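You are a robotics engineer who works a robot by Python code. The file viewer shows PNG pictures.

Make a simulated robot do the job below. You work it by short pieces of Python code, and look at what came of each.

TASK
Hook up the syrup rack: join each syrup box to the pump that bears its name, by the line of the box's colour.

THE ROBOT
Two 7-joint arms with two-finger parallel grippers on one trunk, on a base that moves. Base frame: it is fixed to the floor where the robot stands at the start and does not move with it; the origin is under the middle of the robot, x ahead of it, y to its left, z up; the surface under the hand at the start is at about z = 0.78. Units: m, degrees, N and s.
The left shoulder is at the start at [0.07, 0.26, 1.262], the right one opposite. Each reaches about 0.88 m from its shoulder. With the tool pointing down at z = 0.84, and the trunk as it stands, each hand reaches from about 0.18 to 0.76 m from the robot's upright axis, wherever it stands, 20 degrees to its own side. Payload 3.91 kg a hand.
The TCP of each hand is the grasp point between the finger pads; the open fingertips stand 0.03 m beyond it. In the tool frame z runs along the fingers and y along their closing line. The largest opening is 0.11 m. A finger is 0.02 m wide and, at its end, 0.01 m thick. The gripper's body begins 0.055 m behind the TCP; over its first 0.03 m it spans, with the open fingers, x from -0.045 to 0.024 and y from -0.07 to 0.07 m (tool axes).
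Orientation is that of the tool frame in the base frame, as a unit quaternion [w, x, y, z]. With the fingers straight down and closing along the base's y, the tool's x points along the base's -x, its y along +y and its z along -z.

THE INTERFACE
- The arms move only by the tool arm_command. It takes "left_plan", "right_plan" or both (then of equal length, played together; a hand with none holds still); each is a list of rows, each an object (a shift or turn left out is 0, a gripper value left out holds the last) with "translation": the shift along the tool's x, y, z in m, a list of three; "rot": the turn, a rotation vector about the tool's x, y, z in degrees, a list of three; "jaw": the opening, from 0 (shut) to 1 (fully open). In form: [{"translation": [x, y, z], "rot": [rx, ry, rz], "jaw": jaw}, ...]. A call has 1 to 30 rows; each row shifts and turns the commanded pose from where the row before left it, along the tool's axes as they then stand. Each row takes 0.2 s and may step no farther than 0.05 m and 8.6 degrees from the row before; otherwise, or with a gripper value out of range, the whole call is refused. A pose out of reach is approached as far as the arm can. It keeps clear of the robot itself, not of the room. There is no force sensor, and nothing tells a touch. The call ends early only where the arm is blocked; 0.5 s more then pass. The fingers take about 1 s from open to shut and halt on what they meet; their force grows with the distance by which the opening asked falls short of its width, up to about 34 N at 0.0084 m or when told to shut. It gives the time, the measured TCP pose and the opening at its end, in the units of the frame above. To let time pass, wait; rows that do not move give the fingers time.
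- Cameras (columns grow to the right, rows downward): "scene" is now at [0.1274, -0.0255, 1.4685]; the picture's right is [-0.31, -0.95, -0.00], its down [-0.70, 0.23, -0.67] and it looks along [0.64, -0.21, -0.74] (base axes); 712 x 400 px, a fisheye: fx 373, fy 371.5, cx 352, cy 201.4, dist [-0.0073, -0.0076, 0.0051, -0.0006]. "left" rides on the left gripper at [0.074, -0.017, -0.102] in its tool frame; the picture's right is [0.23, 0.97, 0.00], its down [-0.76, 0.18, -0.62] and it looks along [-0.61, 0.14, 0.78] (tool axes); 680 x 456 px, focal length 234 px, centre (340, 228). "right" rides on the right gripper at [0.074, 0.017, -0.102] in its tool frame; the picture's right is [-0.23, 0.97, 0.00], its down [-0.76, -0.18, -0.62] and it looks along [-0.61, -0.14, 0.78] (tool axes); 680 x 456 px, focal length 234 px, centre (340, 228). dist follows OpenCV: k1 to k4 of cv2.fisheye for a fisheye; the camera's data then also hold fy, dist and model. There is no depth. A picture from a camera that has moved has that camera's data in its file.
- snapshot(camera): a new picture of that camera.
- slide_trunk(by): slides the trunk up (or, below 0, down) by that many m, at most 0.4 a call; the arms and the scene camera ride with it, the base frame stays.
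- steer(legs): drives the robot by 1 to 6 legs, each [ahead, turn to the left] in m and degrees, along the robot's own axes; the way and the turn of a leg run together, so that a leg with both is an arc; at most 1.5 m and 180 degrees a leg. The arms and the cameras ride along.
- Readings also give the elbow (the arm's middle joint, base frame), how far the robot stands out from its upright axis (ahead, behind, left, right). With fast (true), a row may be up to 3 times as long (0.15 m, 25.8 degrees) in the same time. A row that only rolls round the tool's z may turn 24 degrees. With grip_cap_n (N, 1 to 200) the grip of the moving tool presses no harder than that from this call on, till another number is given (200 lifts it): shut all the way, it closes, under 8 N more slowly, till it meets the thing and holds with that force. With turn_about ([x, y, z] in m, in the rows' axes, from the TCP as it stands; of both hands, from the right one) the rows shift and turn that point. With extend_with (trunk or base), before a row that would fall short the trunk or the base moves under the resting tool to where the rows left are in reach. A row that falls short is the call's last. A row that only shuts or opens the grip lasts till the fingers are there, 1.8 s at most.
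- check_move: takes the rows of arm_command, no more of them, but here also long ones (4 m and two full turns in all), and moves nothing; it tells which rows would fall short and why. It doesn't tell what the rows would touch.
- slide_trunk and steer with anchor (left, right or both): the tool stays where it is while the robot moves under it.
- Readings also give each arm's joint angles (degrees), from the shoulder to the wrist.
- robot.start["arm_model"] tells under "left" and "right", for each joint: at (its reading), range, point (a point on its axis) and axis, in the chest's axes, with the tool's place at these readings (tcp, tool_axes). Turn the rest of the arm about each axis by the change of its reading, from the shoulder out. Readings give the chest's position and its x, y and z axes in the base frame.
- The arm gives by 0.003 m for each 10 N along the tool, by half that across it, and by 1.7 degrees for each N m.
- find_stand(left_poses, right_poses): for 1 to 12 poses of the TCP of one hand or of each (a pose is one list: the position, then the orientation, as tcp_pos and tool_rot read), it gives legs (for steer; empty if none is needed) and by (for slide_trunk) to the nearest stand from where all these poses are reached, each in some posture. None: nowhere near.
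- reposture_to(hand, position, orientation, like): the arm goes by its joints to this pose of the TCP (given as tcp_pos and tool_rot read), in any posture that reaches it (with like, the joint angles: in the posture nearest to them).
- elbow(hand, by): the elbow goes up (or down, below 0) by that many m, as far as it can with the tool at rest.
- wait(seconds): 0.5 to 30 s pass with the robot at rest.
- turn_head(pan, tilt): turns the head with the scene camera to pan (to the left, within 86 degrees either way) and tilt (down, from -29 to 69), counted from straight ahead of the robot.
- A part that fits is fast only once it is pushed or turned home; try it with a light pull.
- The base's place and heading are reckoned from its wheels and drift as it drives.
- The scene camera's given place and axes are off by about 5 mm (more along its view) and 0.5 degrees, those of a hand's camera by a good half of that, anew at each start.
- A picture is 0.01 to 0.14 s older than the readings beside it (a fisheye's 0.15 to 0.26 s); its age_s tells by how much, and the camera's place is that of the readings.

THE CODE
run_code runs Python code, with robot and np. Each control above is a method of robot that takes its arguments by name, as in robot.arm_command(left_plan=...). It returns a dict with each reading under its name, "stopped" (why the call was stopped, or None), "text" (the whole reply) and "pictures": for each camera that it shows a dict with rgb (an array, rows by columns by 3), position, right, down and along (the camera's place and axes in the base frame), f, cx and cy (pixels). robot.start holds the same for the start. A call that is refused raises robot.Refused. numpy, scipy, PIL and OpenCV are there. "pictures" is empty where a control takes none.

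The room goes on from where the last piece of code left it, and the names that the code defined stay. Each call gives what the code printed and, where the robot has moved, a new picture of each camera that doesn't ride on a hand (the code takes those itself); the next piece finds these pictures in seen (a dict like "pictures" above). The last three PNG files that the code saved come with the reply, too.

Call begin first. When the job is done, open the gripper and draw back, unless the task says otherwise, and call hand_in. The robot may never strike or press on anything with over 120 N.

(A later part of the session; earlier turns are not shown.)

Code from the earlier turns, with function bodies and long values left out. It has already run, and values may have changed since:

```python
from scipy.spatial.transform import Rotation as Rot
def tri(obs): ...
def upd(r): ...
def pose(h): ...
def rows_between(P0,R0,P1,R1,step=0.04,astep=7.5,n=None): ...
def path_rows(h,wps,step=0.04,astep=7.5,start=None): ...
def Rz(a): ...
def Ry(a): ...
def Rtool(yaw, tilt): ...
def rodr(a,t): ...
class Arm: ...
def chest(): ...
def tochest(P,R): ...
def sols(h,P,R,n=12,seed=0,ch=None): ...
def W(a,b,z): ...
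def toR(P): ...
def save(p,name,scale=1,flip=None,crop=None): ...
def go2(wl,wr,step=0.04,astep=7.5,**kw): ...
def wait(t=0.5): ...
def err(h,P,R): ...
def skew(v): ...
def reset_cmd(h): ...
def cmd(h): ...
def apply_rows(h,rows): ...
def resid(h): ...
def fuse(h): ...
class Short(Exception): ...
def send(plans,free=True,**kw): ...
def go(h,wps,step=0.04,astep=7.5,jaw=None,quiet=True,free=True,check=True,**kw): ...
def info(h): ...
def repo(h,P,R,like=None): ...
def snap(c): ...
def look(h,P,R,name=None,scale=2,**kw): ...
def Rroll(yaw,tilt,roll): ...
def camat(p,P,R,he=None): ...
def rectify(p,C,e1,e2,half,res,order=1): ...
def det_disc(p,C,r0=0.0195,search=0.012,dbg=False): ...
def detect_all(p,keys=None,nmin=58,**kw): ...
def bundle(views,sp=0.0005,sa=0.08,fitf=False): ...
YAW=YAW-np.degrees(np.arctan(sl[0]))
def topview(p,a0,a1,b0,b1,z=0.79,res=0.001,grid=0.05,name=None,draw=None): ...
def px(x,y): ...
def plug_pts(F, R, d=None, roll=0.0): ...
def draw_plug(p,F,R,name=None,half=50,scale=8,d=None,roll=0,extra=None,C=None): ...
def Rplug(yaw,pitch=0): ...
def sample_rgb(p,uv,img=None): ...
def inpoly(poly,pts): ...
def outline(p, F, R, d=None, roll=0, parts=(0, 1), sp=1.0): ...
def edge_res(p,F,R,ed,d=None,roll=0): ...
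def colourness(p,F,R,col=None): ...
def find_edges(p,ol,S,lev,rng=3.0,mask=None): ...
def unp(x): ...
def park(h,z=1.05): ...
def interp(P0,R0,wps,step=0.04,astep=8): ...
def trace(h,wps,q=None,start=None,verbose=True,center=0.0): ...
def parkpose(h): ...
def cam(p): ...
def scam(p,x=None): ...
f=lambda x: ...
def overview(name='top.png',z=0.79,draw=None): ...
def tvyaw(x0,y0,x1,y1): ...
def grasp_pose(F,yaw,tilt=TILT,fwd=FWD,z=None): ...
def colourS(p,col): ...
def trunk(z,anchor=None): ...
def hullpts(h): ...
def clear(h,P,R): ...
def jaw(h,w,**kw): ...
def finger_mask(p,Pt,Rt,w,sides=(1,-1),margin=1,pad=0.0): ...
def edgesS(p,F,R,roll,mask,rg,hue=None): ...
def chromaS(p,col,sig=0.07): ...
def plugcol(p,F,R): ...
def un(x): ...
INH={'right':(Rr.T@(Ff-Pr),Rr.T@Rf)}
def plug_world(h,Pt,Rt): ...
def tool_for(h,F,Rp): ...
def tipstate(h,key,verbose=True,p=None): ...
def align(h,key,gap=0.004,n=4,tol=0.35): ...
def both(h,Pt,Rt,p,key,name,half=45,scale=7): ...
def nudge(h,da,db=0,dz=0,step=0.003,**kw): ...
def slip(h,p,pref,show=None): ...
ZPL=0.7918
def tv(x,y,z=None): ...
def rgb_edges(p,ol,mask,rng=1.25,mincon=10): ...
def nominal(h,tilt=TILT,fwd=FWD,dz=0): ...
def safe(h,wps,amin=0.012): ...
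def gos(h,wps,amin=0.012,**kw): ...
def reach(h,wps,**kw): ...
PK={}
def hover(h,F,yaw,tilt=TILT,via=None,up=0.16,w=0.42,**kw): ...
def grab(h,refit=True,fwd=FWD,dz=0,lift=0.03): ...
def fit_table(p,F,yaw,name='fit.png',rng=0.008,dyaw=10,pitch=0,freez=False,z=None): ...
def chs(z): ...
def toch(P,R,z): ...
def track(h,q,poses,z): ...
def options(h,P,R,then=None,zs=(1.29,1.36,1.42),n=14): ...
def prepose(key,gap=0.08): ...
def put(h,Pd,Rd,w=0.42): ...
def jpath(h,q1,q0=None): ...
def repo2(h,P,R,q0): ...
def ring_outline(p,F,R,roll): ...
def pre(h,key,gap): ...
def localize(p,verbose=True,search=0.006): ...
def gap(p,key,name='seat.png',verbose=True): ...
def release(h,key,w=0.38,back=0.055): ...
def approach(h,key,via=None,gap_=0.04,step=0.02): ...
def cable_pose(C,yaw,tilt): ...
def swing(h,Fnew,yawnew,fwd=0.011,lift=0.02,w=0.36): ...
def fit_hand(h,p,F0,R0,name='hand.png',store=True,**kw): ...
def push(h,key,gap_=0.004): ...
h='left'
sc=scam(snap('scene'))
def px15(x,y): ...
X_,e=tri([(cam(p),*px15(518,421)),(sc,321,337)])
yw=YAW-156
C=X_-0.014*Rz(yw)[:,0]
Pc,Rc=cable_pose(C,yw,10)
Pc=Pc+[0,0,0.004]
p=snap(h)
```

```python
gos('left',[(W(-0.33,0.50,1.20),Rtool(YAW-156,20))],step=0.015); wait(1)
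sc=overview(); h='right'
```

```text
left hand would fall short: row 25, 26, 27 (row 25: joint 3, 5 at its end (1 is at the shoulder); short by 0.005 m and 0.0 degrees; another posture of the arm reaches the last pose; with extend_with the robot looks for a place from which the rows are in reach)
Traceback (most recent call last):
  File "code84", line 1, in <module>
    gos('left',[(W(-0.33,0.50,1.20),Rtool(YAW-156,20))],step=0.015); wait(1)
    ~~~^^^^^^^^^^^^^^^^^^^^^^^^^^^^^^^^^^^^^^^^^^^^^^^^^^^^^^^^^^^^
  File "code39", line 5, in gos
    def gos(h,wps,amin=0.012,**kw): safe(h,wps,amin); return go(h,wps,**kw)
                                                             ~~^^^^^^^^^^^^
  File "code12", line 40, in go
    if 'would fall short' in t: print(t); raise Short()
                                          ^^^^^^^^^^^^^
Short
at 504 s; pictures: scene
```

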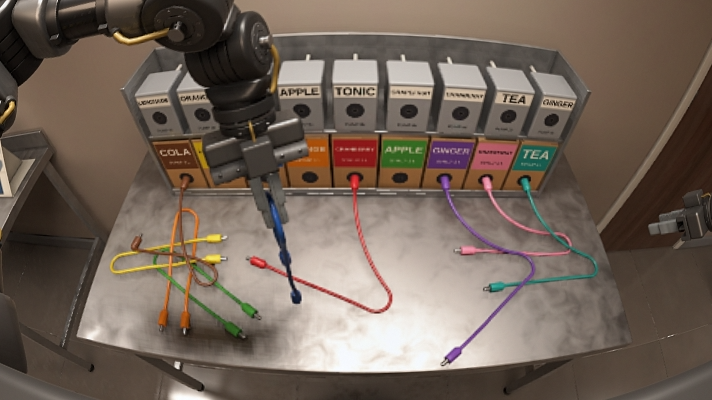

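```python
gos('left',[(W(-0.33,0.50,1.20),Rtool(YAW-110,30))],step=0.015); wait(1); info('left')
sc=overview(); h='right'
```

```text
left hand would fall short: row 27 (row 27: joint 3, 5 at its end (1 is at the shoulder); short by 0.008 m and 1.0 degrees; another posture of the arm reaches the last pose; with extend_with the robot looks for a place from which the rows are in reach)
Traceback (most recent call last):
  File "code85", line 1, in <module>
    gos('left',[(W(-0.33,0.50,1.20),Rtool(YAW-110,30))],step=0.015); wait(1); info('left')
    ~~~^^^^^^^^^^^^^^^^^^^^^^^^^^^^^^^^^^^^^^^^^^^^^^^^^^^^^^^^^^^^
  File "code39", line 5, in gos
    def gos(h,wps,amin=0.012,**kw): safe(h,wps,amin); return go(h,wps,**kw)
                                                             ~~^^^^^^^^^^^^
  File "code12", line 40, in go
    if 'would fall short' in t: print(t); raise Short()
                                          ^^^^^^^^^^^^^
Short
at 508 s; pictures: scene
```

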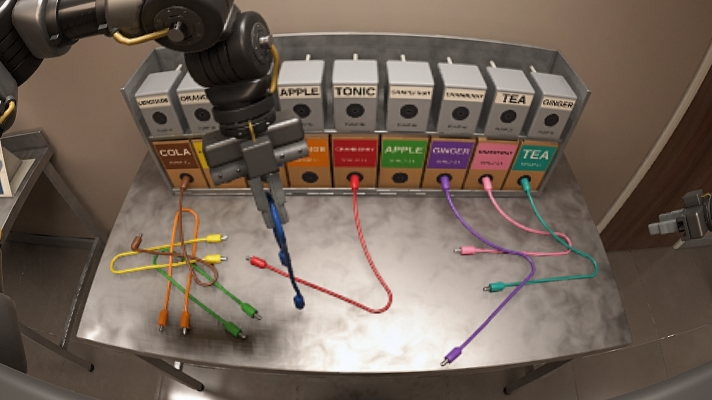

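```python
for c in [(-0.30,0.48,1.17,-130,45),(-0.30,0.48,1.17,-100,50),(-0.33,0.45,1.17,-130,35),(-0.33,0.43,1.17,-156,20)]:
    w_=[(W(*c[:3]),Rtool(YAW+c[3],c[4]))]; t=robot.check_move(left_plan=path_rows('left',w_,0.015,7.5,start=cmd('left')))['text']; print(c,t[:100])
    if 'every' in t: break
gos('left',w_,step=0.015); wait(1); info('left')
sc=overview(); h='right'
```

```text
(-0.3, 0.48, 1.17, -130, 45) left hand would fall short: row 23, 24, 25, 26 (row 23: joint 3, 5 at its end (1 is at the shoulder)
(-0.3, 0.48, 1.17, -100, 50) every row is in reach
left cmd [-0.2996  0.4802  1.1695] res [ 0.4  1.4 -2.2] [-0.3 -0.1  0.4] w 0.0064 J [124.5, 63.4, -140.1, 76.8, -77.9, 68.8, -3.4]
at 517 s; pictures: scene, top.png
```

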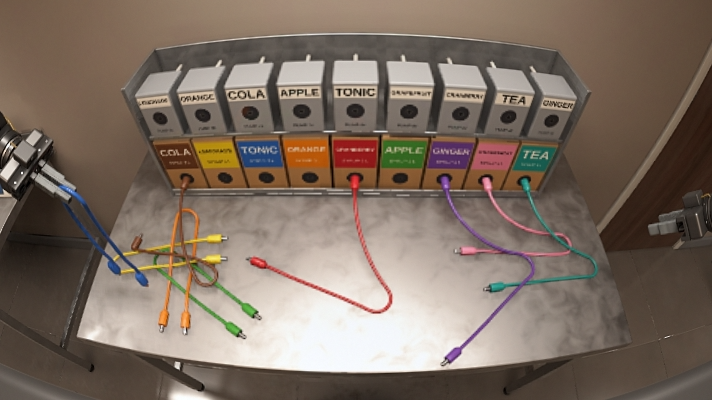

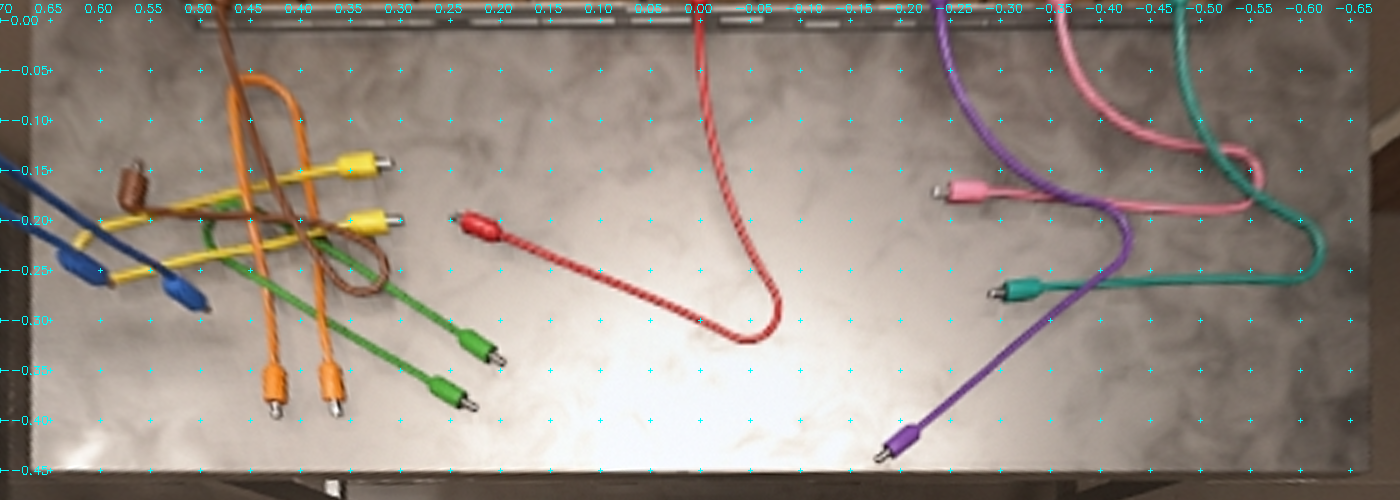

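```python
F=tv(465,222); yw=tvyaw(500,235,453,216); print(yw-YAW)
via=[(W(-0.27,-0.2,1.02),Rtool(YAW+60,25))]
Pg,Rg=grasp_pose(F,yw); Pd,Rd=grasp_pose(W(-0.385,0.06,ZPL),YAW+95)
print(reach(h,via+[(Pg+[0,0,0.12],Rg),(Pg,Rg),(Pg+[0,0,0.03],Rg),(Pd+[0,0,0.03],Rd),(Pd,Rd)]))
hover(h,F,yw,via=via,up=0.12)
```

```text
67.98871680208065
right hand would fall short: row 3 (row 3: the arm would meet the robot's body; short by 0.004 m and 0.0 degrees; another posture of the arm reaches the last pose; with extend_with the robot looks for a place from which the rows are in reach)
right cmd [-0.2122  0.2088  0.8598] res [-0.  -0.3  0.1] [-0.1  0.1 -0.1] w 0.0462 J [61.1, -16.8, -91.7, 46.6, -43.6, -17.9, 71.9]
plug [-0.202   0.2326  0.7918] yaw 68.4 pitch 0.2 roll 0 moved [-0.  -2.4 -0. ] res 0.13 n 126
at 527 s; pictures: scene, v.png, fit.png
```

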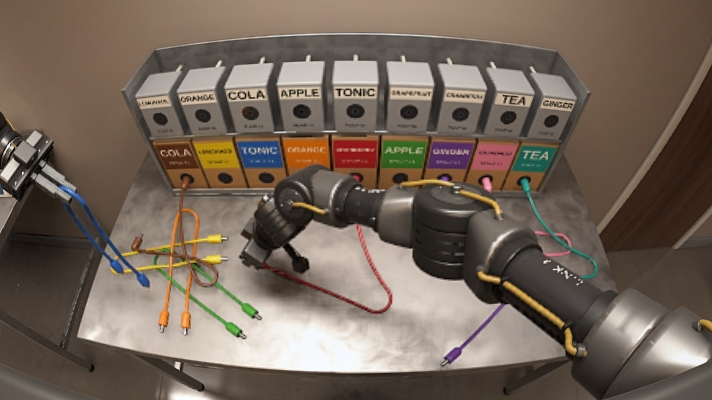

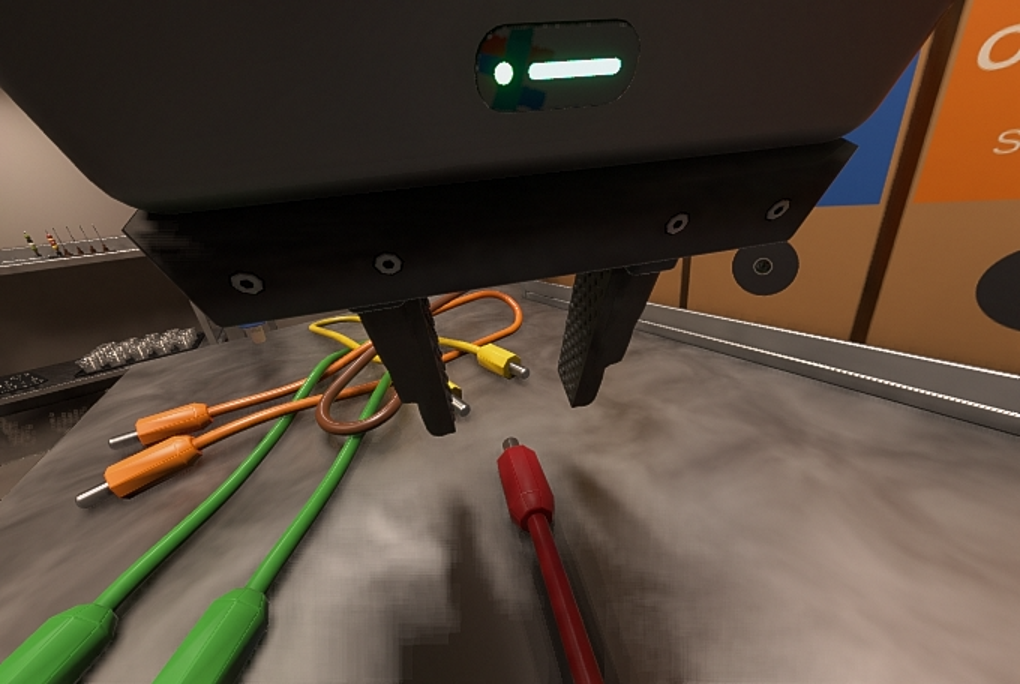

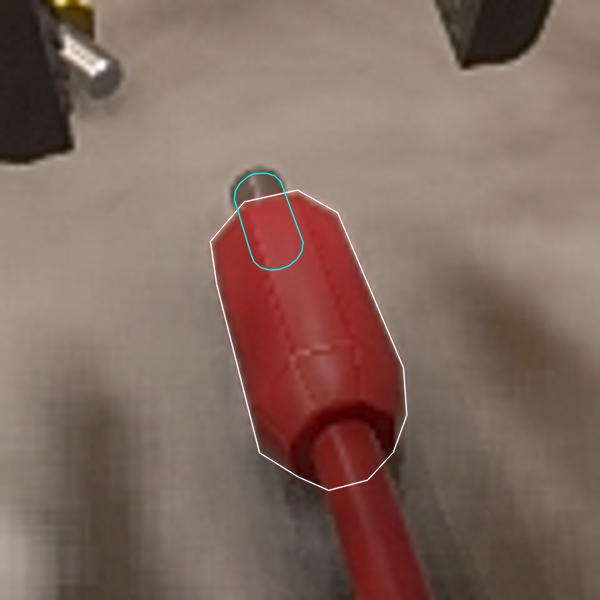

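```python
F,yw=PK[h]['F'],PK[h]['yaw']; Pg,Rg=grasp_pose(F,yw,40,0.034); Pd,Rd=grasp_pose(W(-0.385,0.05,ZPL),YAW+100,40,0.034)
print(reach(h,[(Pg+[0,0,0.03],Rg),(Pg,Rg),(Pg+[0,0,0.03],Rg),(Pd+[0,0,0.03],Rd),(Pd,Rd)]))
gos(h,[(Pg+[0,0,0.03],Rg),(Pg,Rg)],step=0.008); wait(); print(jaw(h,0))
gos(h,[(Pg+[0,0,0.025],Rg),(Pd+[0,0,0.025],Rd)],step=0.012); p=put(h,Pd,Rd)
gos(h,[(Pd+[0,0,0.18],Rd),(W(-0.3,-0.3,1.05),Rtool(YAW+60,30)),parkpose(h)]); overview();
```

```text
every row is in reach
too close [-0.215  0.201  0.813] (np.float64(0.1451040062542063), np.float64(0.01926521705973061))
Traceback (most recent call last):
  File "code88", line 3, in <module>
    gos(h,[(Pg+[0,0,0.03],Rg),(Pg,Rg)],step=0.008); wait(); print(jaw(h,0))
    ~~~^^^^^^^^^^^^^^^^^^^^^^^^^^^^^^^^^^^^^^^^^^^
  File "code39", line 5, in gos
    def gos(h,wps,amin=0.012,**kw): safe(h,wps,amin); return go(h,wps,**kw)
                                    ~~~~^^^^^^^^^^^^
  File "code39", line 4, in safe
    if c[0]<amin or c[1]<0.02: print('too close',np.round(toR(P),3),c); raise Short()
                                                                        ^^^^^^^^^^^^^
Short
at 527 s; pictures: scene
```

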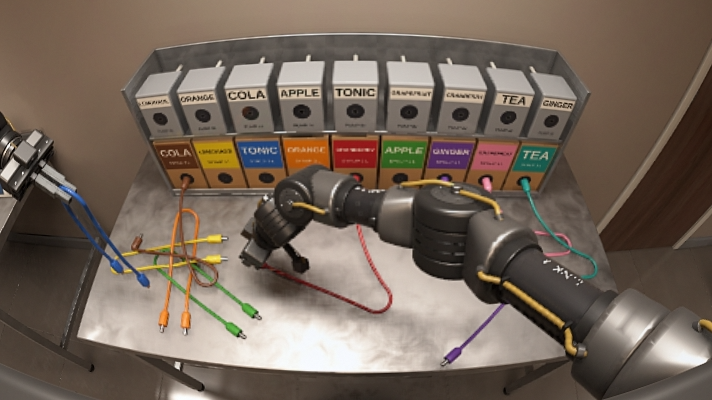

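```python
Pg,Rg=grasp_pose(F,yw,36,0.033); Pd,Rd=grasp_pose(W(-0.385,0.05,ZPL),YAW+100,36,0.033)
print(reach(h,[(Pg+[0,0,0.03],Rg),(Pg,Rg),(Pg+[0,0,0.03],Rg),(Pd+[0,0,0.03],Rd),(Pd,Rd)]))
gos(h,[(Pg+[0,0,0.03],Rg),(Pg,Rg)],step=0.008); wait(); print(jaw(h,0))
gos(h,[(Pg+[0,0,0.025],Rg),(Pd+[0,0,0.025],Rd)],step=0.012); p=put(h,Pd,Rd)
gos(h,[(Pd+[0,0,0.18],Rd),(W(-0.3,-0.3,1.05),Rtool(YAW+60,30)),parkpose(h)]); overview();
```

```text
every row is in reach
0.0181
at 546 s; pictures: scene, v.png, top.png
```

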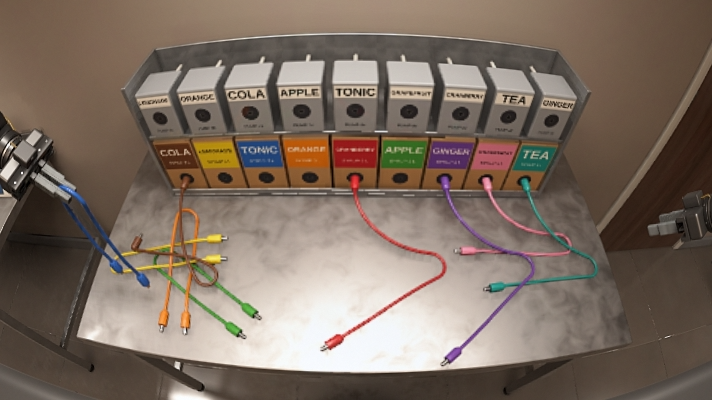

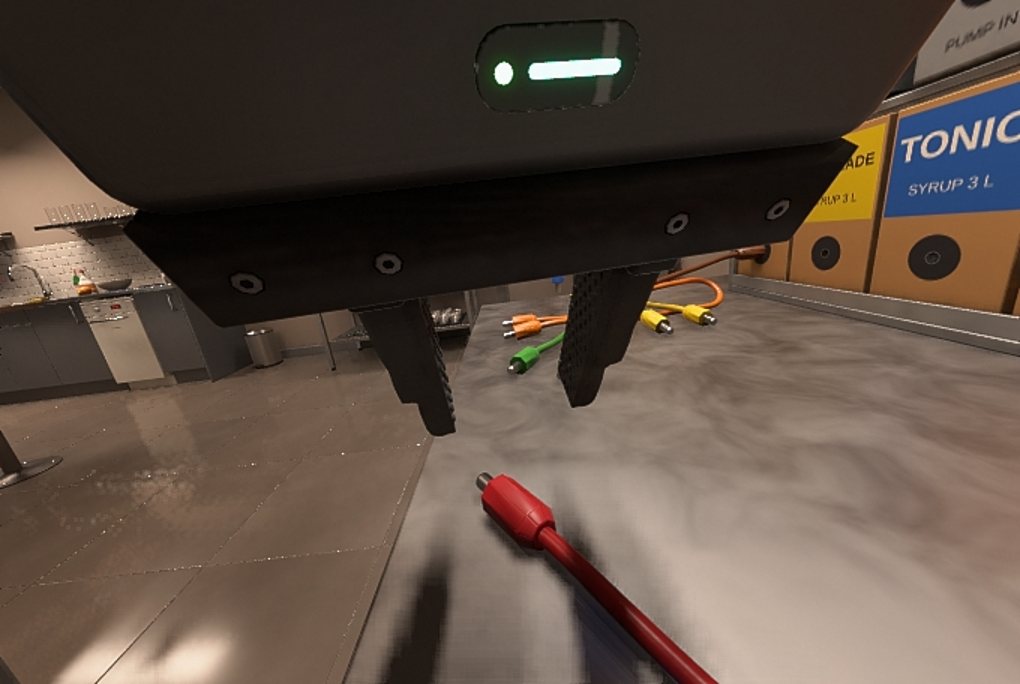

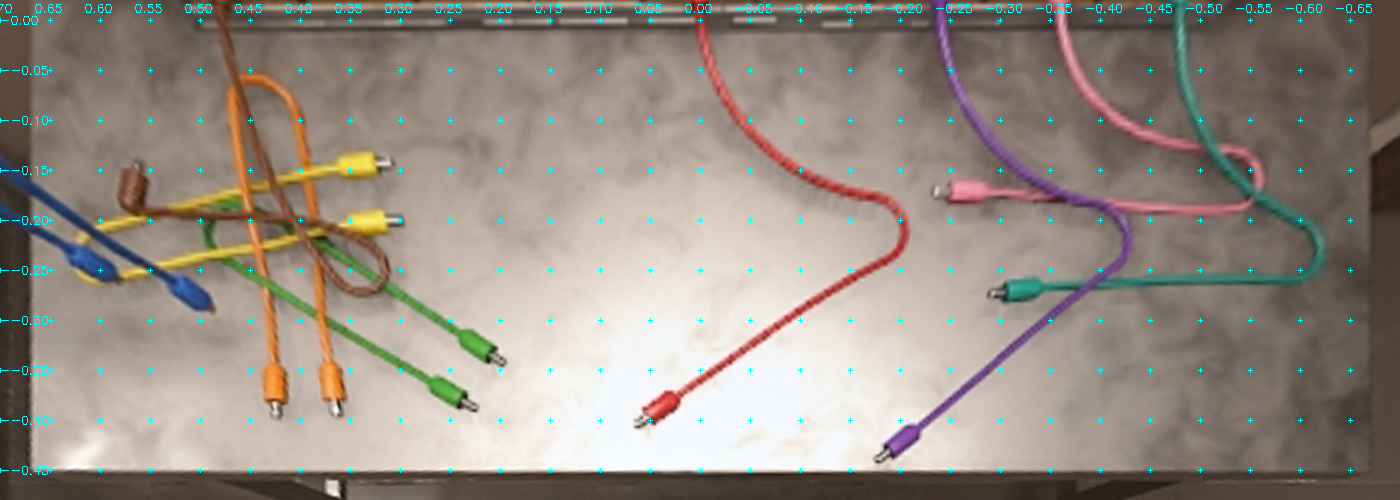

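```python
h='left'
wps=[(W(-0.22,0.2,1.17),Rtool(YAW-115,30)),(W(-0.17,0.13,1.13),Rtool(YAW-120,20))]
w2=[(W(-0.22,0.09,1.05),Rtool(YAW-120,15)),(W(-0.27,0.0,0.93),Rtool(YAW-120,12))]
print(reach(h,wps+w2+[(W(-0.28,-0.04,0.83),Rtool(YAW-120,12))]))
gos(h,wps,step=0.012); wait(2); save(snap('scene'),'a.png',3,crop=(150,120,450,400))
gos(h,w2,step=0.012); wait(); save(snap('scene'),'b.png',3,crop=(150,120,450,400)); save(snap('right'),'v.png',1.5,True); info(h)
```

```text
every row is in reach
left cmd [-0.2702 -0.0003  0.9302] res [-0.8 -0.6  0.5] [-0.1 -0.1  0.1] w 0.0064 J [89.0, 3.5, -117.5, 91.7, -52.0, 4.7, 57.6]
at 561 s; pictures: scene, a.png, b.png, v.png
```

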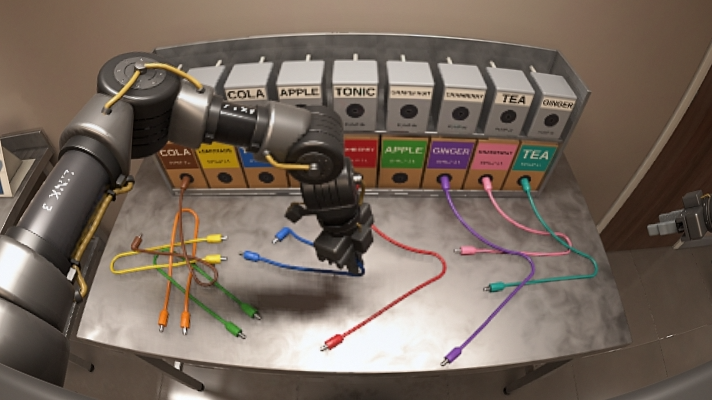

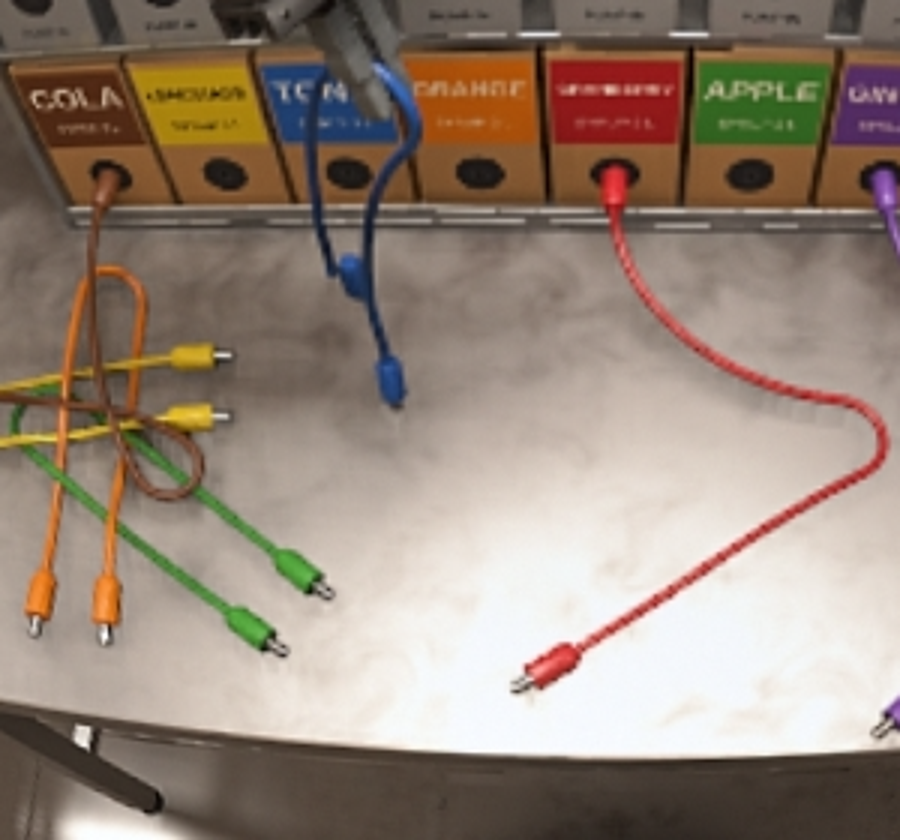

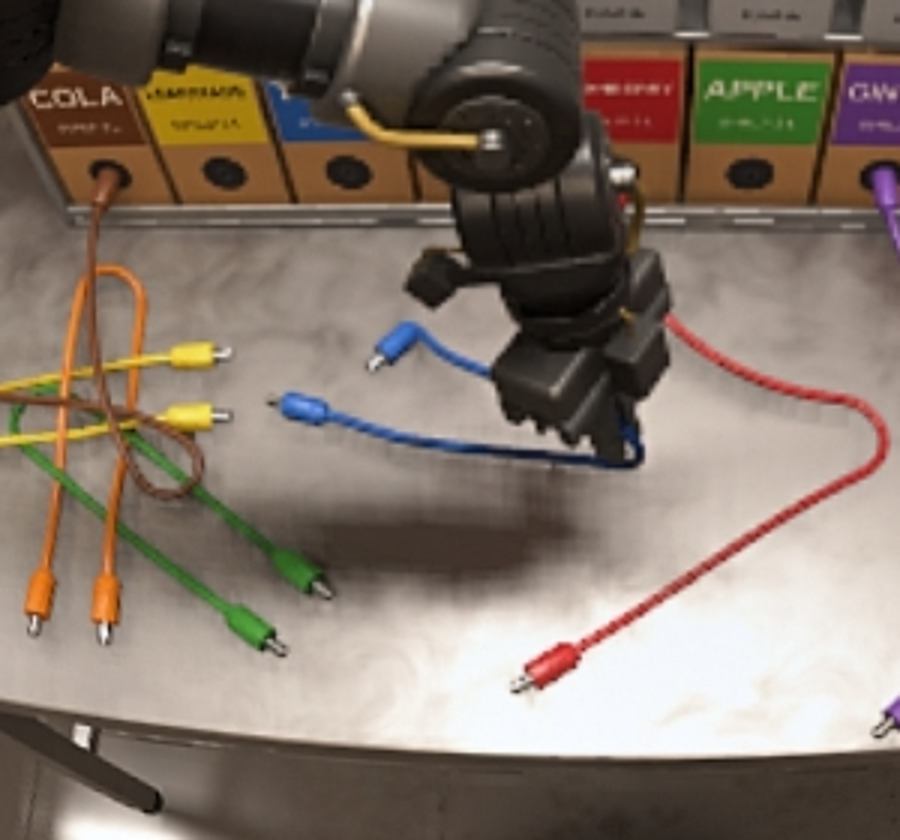

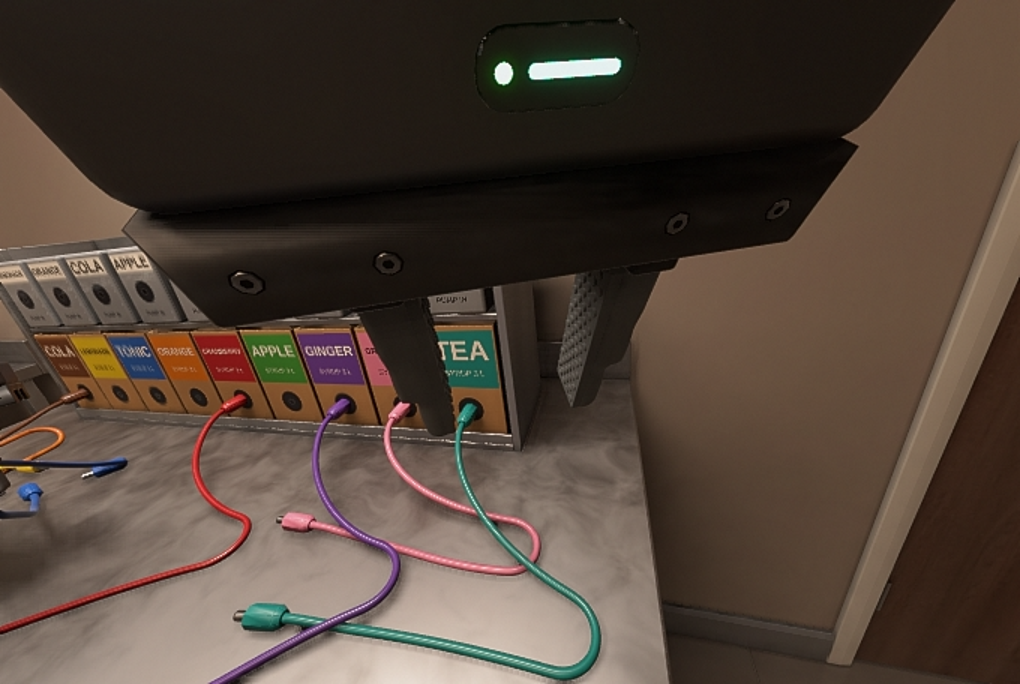

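```python
Pe,Re=W(-0.285,-0.03,0.845),Rtool(YAW-120,12)
gos(h,[(Pe,Re)],step=0.012); wait(); jaw(h,0.4); wait()
gos(h,[(Pe+[0,0,0.13],Re),(W(-0.3,0.3,1.05),Rtool(YAW-60,25)),parkpose(h)]); overview();
```

```text
at 570 s; pictures: scene, top.png
```

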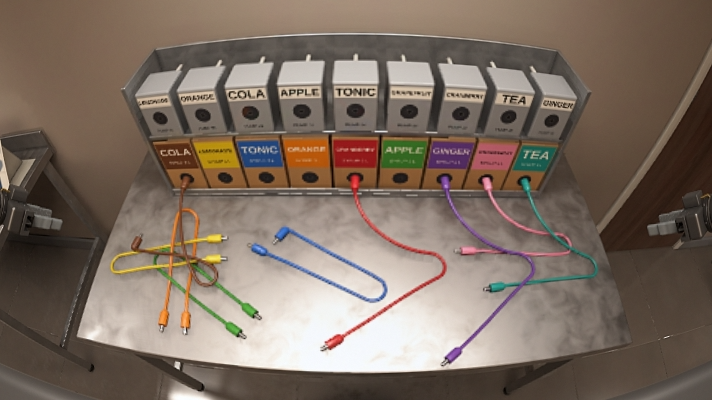

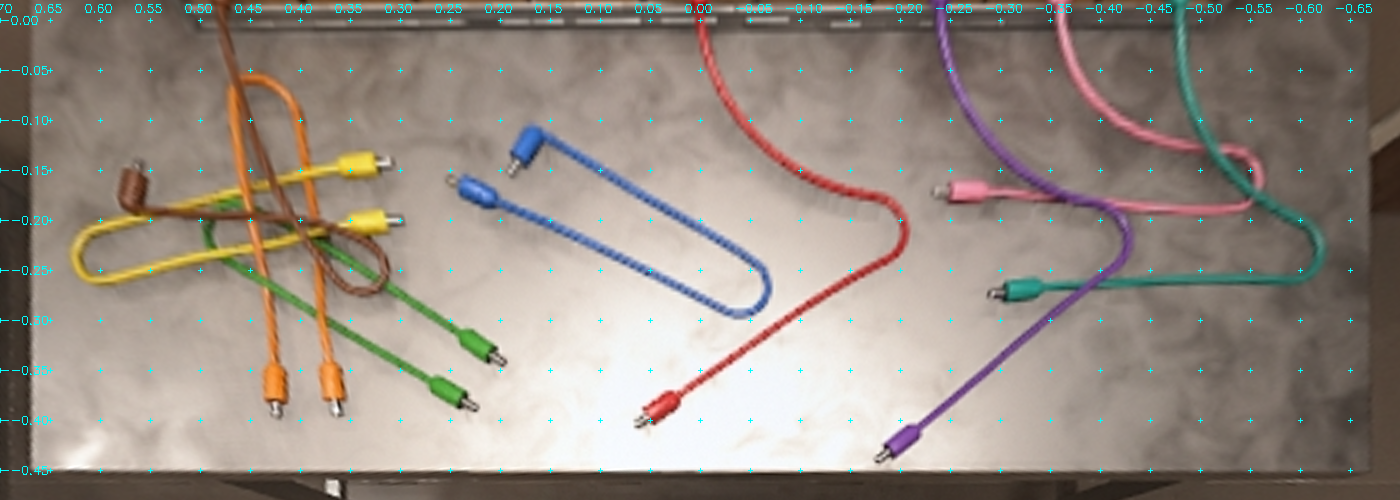

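```python
def rpose(F,yaw,rev,tilt=8,s=0.012):
    C=F-s*Rz(yaw)[:,0]; P,R=cable_pose(C,yaw+rev,tilt); return P+[0,0,0.0005],R
def rhover(h,F,yaw,rev,via=None,w=0.36,up=0.13,tilt=8,**kw):
    Pg,Rg=rpose(F,yaw,rev,tilt)
    gos(h,(via or [])+([(Pg+[0,0,up],Rg)] if up else [])+[(Pg+[0,0,0.05],Rg)],jaw=w); wait(); info(h)
    p=snap(h); save(p,'v.png',1.5,True); F,yaw=fit_table(cam(p),F,yaw,**kw); PK[h]=dict(F=F,yaw=yaw,rev=rev,tilt=tilt)
def rswing(h,Fnew,yawnew,lift=0.02,w=0.36,s=0.012):
    k=PK[h]; F,yw,t,rev=k['F'],k['yaw'],k['tilt'],k['rev']; Pg,Rg=rpose(F,yw,rev,t,s)
    J0=F-0.0365*Rz(yw)[:,0]; J1=Fnew-0.0365*Rz(yawnew)[:,0]; n=int(max(2,abs(yawnew-yw)/7,np.linalg.norm(J1-J0)/0.012)); wps=[(Pg+[0,0,lift],Rg)]
    for s_ in np.arange(1,n+1)/n:
        y=yw+s_*(yawnew-yw); P,R=rpose(J0+s_*(J1-J0)+0.0365*Rz(y)[:,0],y,rev,t,s); wps.append((P+[0,0,lift],R))
    chk=[(Pg,Rg)]+wps[::max(1,len(wps)//8)]+[(P,R)]; safe(h,chk); t_=reach(h,chk)
    if 'every' not in t_: print(t_); raise Short()
    gos(h,[(Pg+[0,0,0.025],Rg),(Pg,Rg)],step=0.008); wait(); print('width',jaw(h,0))
    gos(h,wps,step=0.015,astep=8,check=False); gos(h,[(P+[0,0,0.001],R)],step=0.008); wait(); jaw(h,w)
    gos(h,[(P+[0,0,0.06],R)],step=0.02)
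F=tv(520,161); yw=tvyaw(536,130,512,174); print(yw-YAW)
rhover(h,F,yw,-180,via=[(W(-0.22,0.3,1.0),Rtool(YAW-30,15))])
```

```text
151.3895403340348
left cmd [-0.133   0.1762  0.8642] res [ 0.7  1.6 -0.2] [-0.   0.1 -0.1] w 0.0393 J [78.6, 17.2, -112.6, 68.4, -54.6, -4.1, 113.2]
plug [-0.1414  0.1816  0.7918] yaw 147.3 pitch 0.0 roll -3 moved [-0.4  1.6 -0. ] res 0.31 n 99
at 574 s; pictures: scene, v.png, fit.png
```

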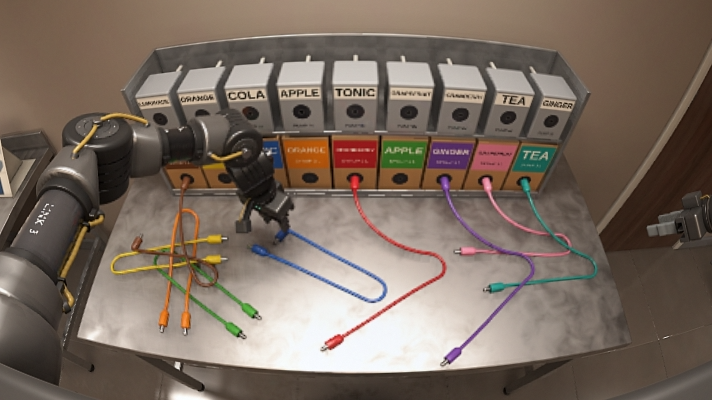

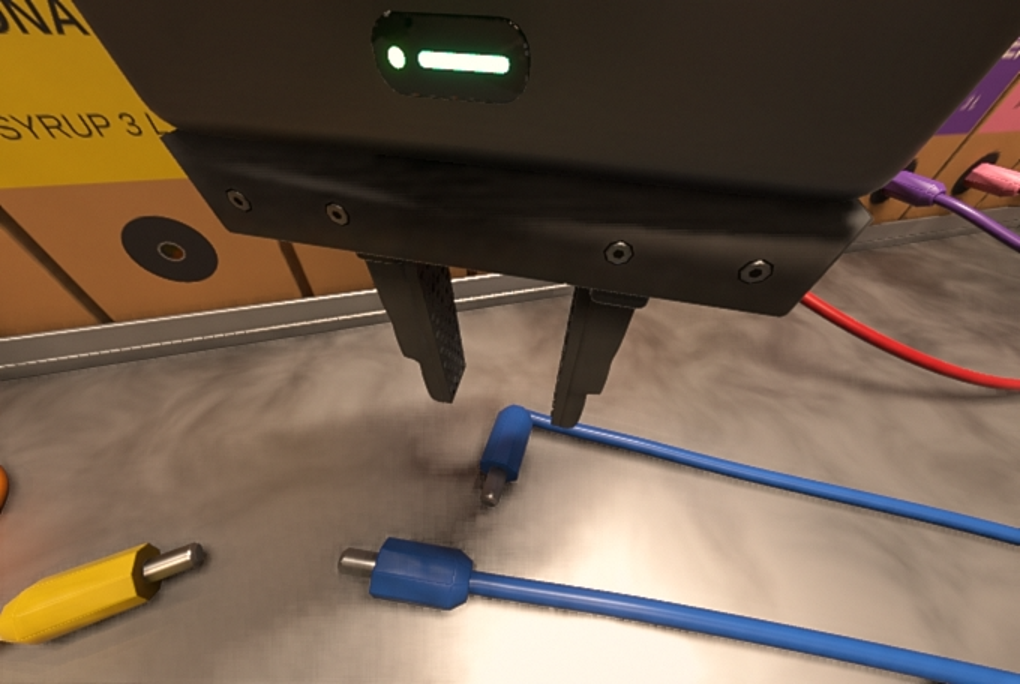

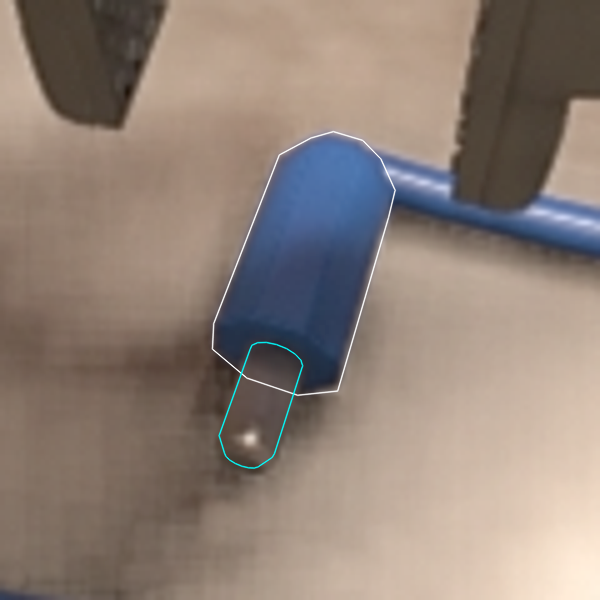

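```python
PK[h]['tilt']=0; Fn=W(-0.127,0.15,ZPL)
rswing(h,Fn,YAW+2)
Pg,Rg=grasp_pose(Fn,YAW+2)
via=[(W(-0.2,0.16,0.95),Rtool(YAW-150,0)),(W(-0.2,0.16,0.95),Rtool(YAW-30,15))]
print(reach(h,via+[(Pg+[0,0,0.08],Rg),(Pg,Rg),prepose('B3',0.05),prepose('B3',-0.01)]))
hover(h,Fn,YAW+2,via=via,up=0.08,w=0.38,dyaw=25,rng=0.012)
```

```text
width 0.0183
every row is in reach
left cmd [-0.1549  0.1492  0.86  ] res [ 0.2  1.2 -0. ] [-0.  -0.   0.1] w 0.0424 J [64.9, 23.0, -95.6, 88.0, -53.9, -48.4, 142.6]
plug [-0.1289  0.1493  0.7918] yaw -31.6 pitch -0.2 roll -1 moved [-1.9 -0.7 -0. ] res 0.31 n 105
at 592 s; pictures: scene, v.png, fit.png
```

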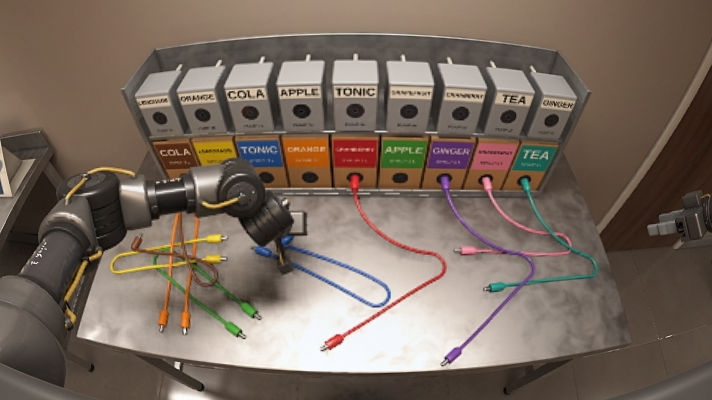

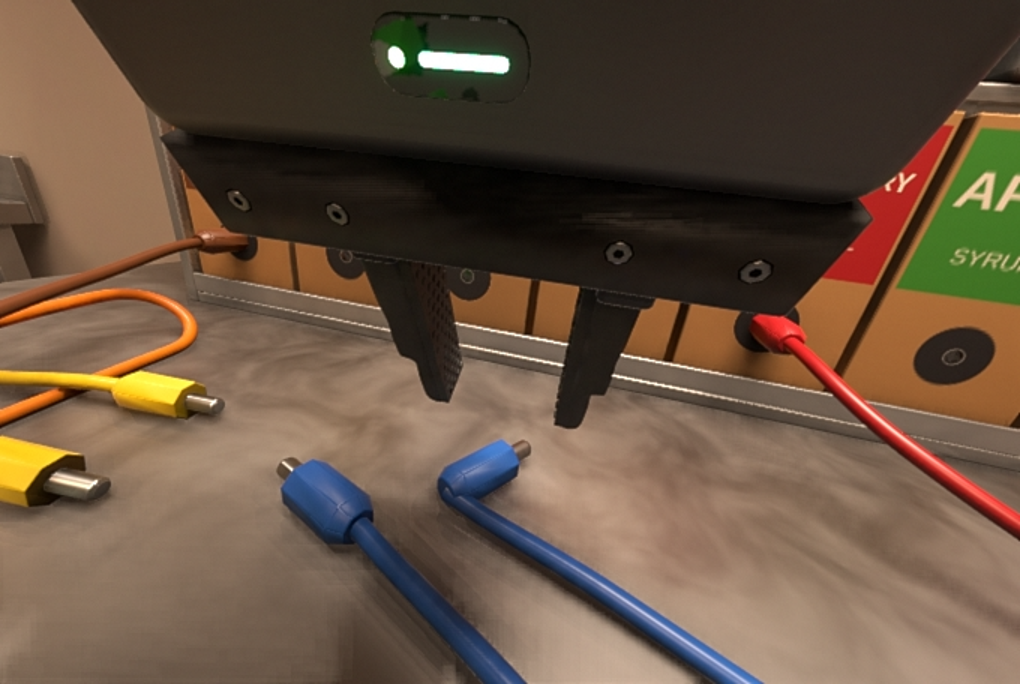

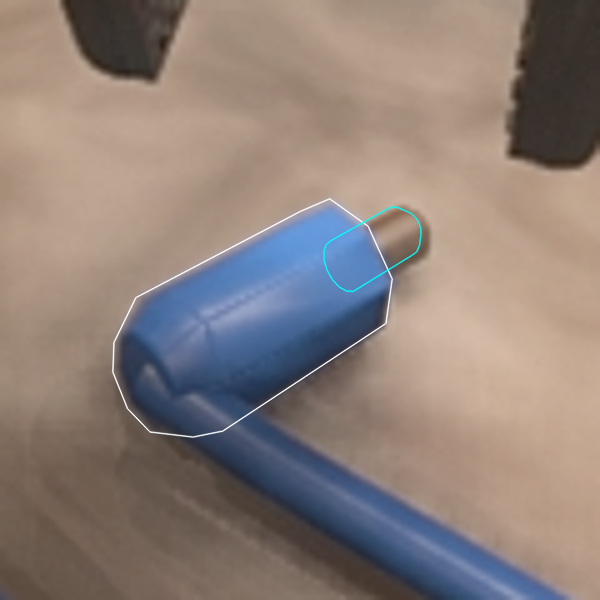

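```python
p=grab(h); Pg,Rg=PK[h]['Pg']
approach(h,'B3',via=[(Pg+[0,0,0.06],Rg)],step=0.012)
```

```text
plug [-0.1279  0.1507  0.7918] yaw -31.2 pitch 0.7 roll 6 moved [ 1.   1.4 -0. ] res 0.32 n 108
left cmd [-0.1517  0.1652  0.8152] res [0.9 0.6 1.7] [ 0.1 -0.1 -0.2] w 0.0424 J [65.4, 29.0, -107.5, 82.7, -26.5, -25.1, 98.1]
width 0.0184
inhand init [-1.5  0. ] final [-1.3  0.4 -1.6  0.2 -1.3 -4.1] tip [-1.3  0.4 -1.9] n 65 40 res 0.47
left cmd [-0.082   0.2196  0.8755] res [ 0.2 -1.2  0.3] [0.2 0.  0.1] w 0.0184 J [70.2, 27.1, -98.6, 76.2, -44.7, -33.3, 127.5]
{'c': 0.44, 'du': 0.25, 'dv': 0.0, 'mm': 0.1}
inhand init [-1.5  0. ] final [ 0.3  0.7 -2.3 -0.1 -0.8  0.3] tip [ 0.3  0.6 -2.5] n 63 37 res 0.59
B3 tip mm [-39.7  -0.8  -0.4] yaw 0.1 pitch -0.1 true-cmd [ 0.3 -0.8 -0.4] read-cmd [ 0.2 -1.2  0.3] ['B1', 'B2', 'B4', 'B5'] w 0.0184
inhand init [-1.5  0. ] final [-1.3  0.4 -1.6  0.2 -1.3 -4.1] tip [-1.3  0.4 -1.9] n 65 40 res 0.47
every row is in reach
at 601 s; pictures: scene, v.png, hand.png
```

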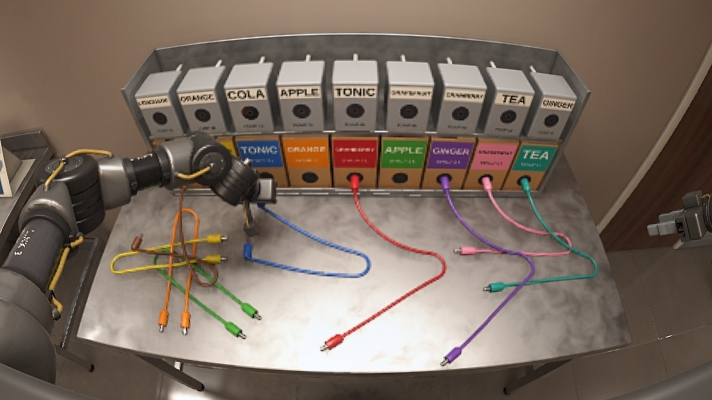

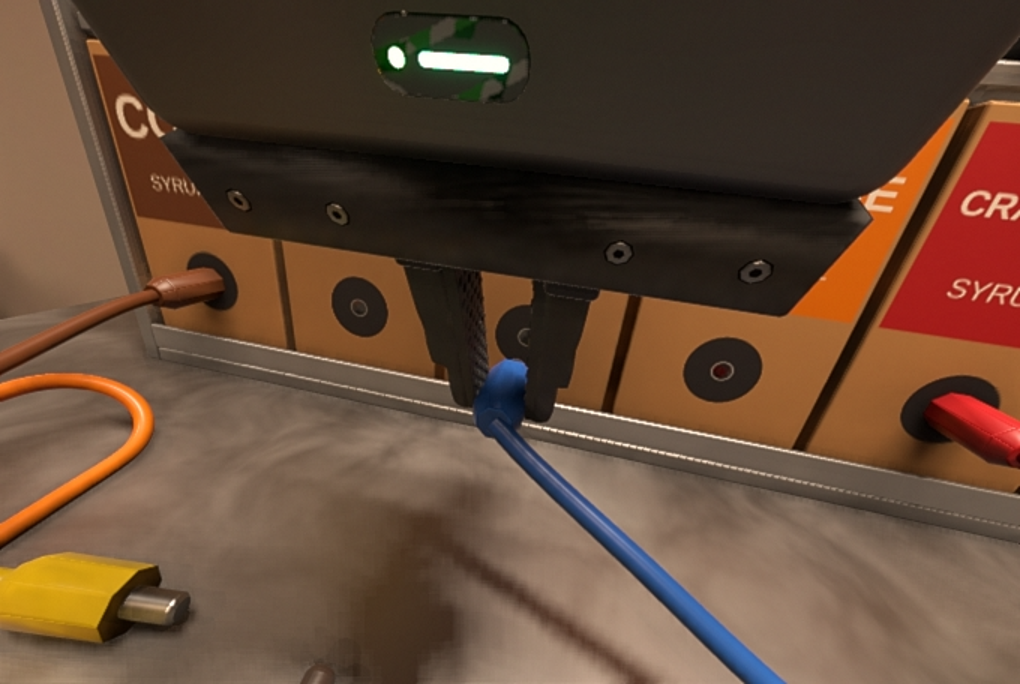

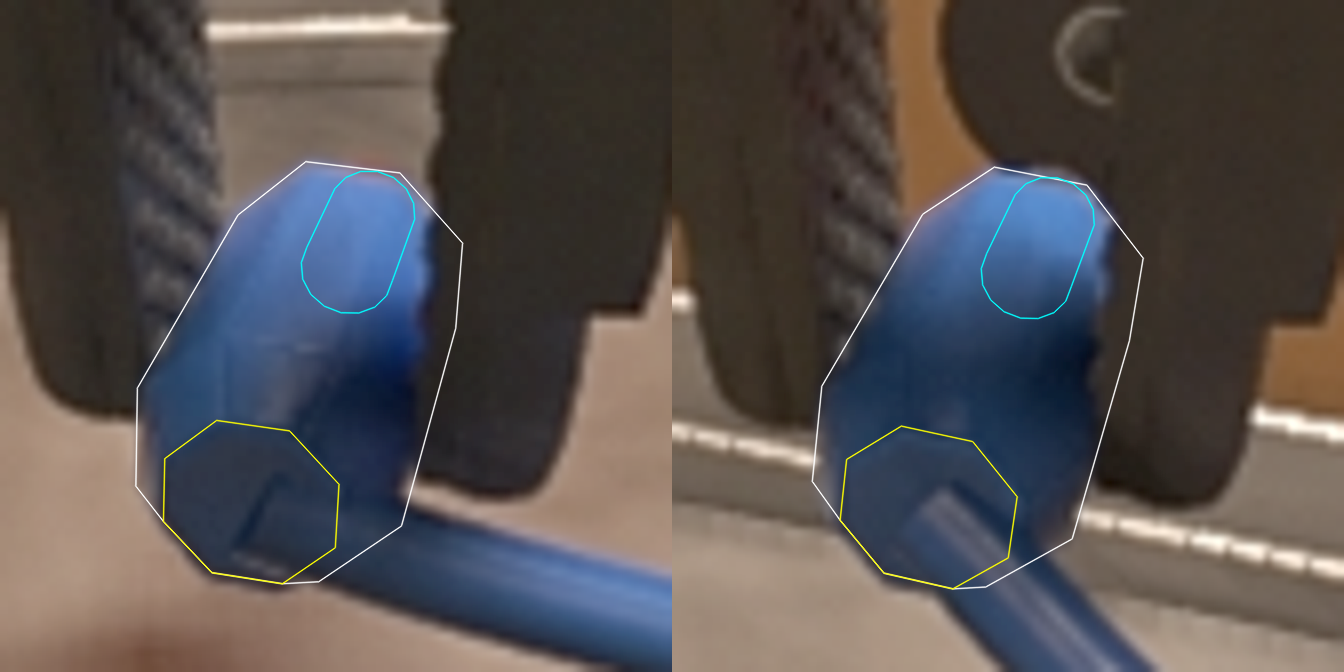

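```python
def blend(h):
    fit_hand(h,PK[h]['p'],*PK[h]['nom'],name=None); A=INH[h]; fit_hand(h,PK[h]['p2'],*PK[h]['nom'],name=None); B=INH[h]
    INH[h]=(0.6*A[0]+0.4*B[0],Rot.from_matrix(np.array([A[1],B[1]])).mean(weights=[0.6,0.4]).as_matrix())
blend(h)
ok=push(h,'B3'); print(ok)
if ok:
    p=release(h,'B3'); P,R=cmd(h); gos(h,[(W(-0.2,0.26,1.02),Rtool(YAW-20,30)),parkpose(h)]); overview()
```

```text
inhand init [-1.5  0. ] final [-1.3  0.4 -1.6  0.2 -1.3 -4.1] tip [-1.3  0.4 -1.9] n 65 40 res 0.47
inhand init [-1.5  0. ] final [ 0.3  0.7 -2.3 -0.1 -0.8  0.3] tip [ 0.3  0.6 -2.5] n 63 37 res 0.59
B3 tip mm [-3.4 -0.2 -1.1] yaw -0.1 pitch -0.0 true-cmd [ 0.4 -0.2 -1. ] read-cmd [ 0.9 -0.4 -1.4] ['B1', 'B2', 'B4'] w 0.0184
B3 tip mm [-4.4 -0.2 -0.3] yaw -0.0 pitch -0.0 true-cmd [ 0.  -0.4 -1.2] read-cmd [ 0.7 -0.2 -0.9] ['B1', 'B2', 'B4'] w 0.0184
   cmd 4.5 tip [ 3.3 -0.3  0.7] lag 1.2 read 2.3 slip -0.4 0.78 ['B1', 'B2', 'B4']
   cmd 12.0 tip [ 9.1 -0.4  0.7] lag 2.9 read 2.1 slip 0.3 0.84 ['B1', 'B2', 'B4']
   cmd 20.5 tip [14.7 -0.4  0.7] lag 5.8 read 6.8 slip 0.3 0.82 ['B1', 'B2', 'B4']
   cmd 22.2 tip [14.8 -0.4  0.6] lag 7.4 read 8.4 slip 0.4 0.83 ['B1', 'B2', 'B4']
   cmd 12.6 tip [14.7 -0.3  0.6] lag -2.2 read -1.0 slip 0.1 0.84 ['B1', 'B2', 'B4']
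HOME at 14.8; after light pull 14.7
True
B3 gap -1.2 mm [-0.  -0.   0.1 -0.2  1.4] n 117 ['B1', 'B2', 'B3', 'B4', 'B5']
at 618 s; pictures: scene, seat.png, top.png
```

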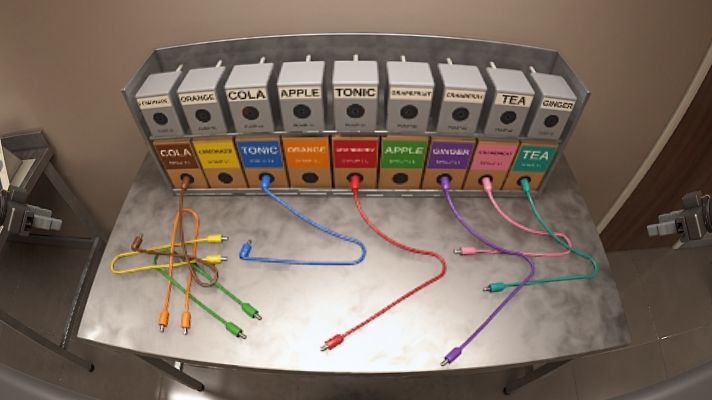

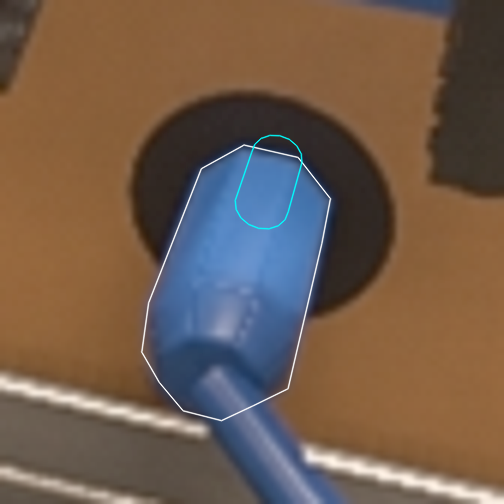

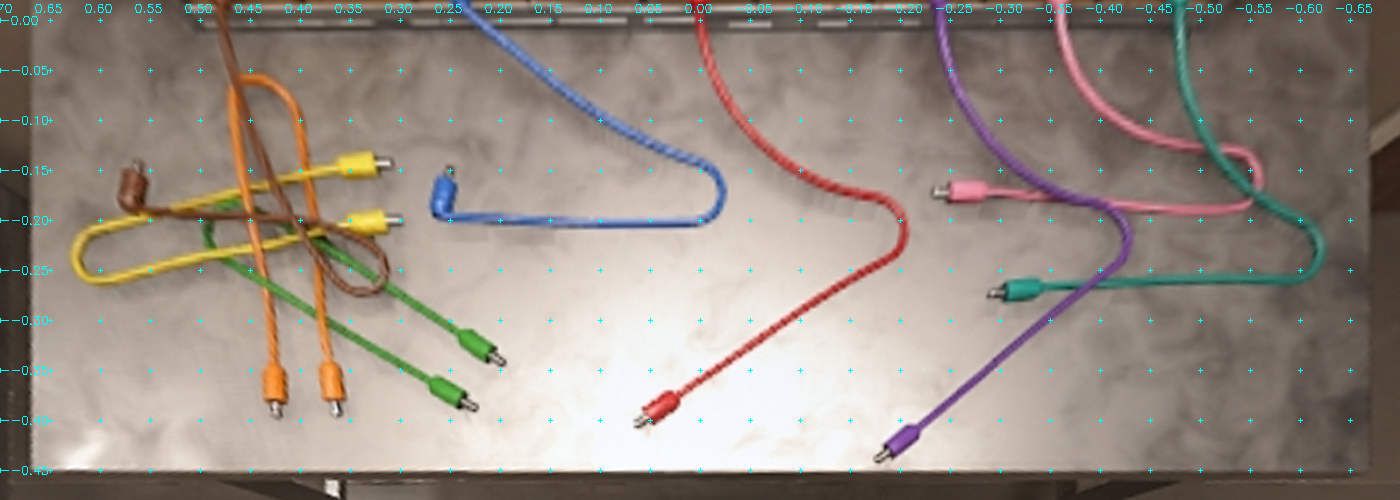

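```python
F=tv(136,172); yw=tvyaw(131,208,138,160); print(yw-YAW)
hover(h,F,yw,up=0.12,w=0.38)
```

```text
-8.297144969836873
left cmd [-0.18    0.5677  0.8592] res [-0.5 -0.4 -2.1] [-0.  -0.1 -0. ] w 0.0421 J [58.8, 63.8, -93.9, 70.6, -25.1, -0.6, 86.6]
plug [-0.156   0.5633  0.7918] yaw -9.7 pitch -0.6 roll -16 moved [-4.  -0.7 -0. ] res 0.16 n 107
at 621 s; pictures: scene, v.png, fit.png
```

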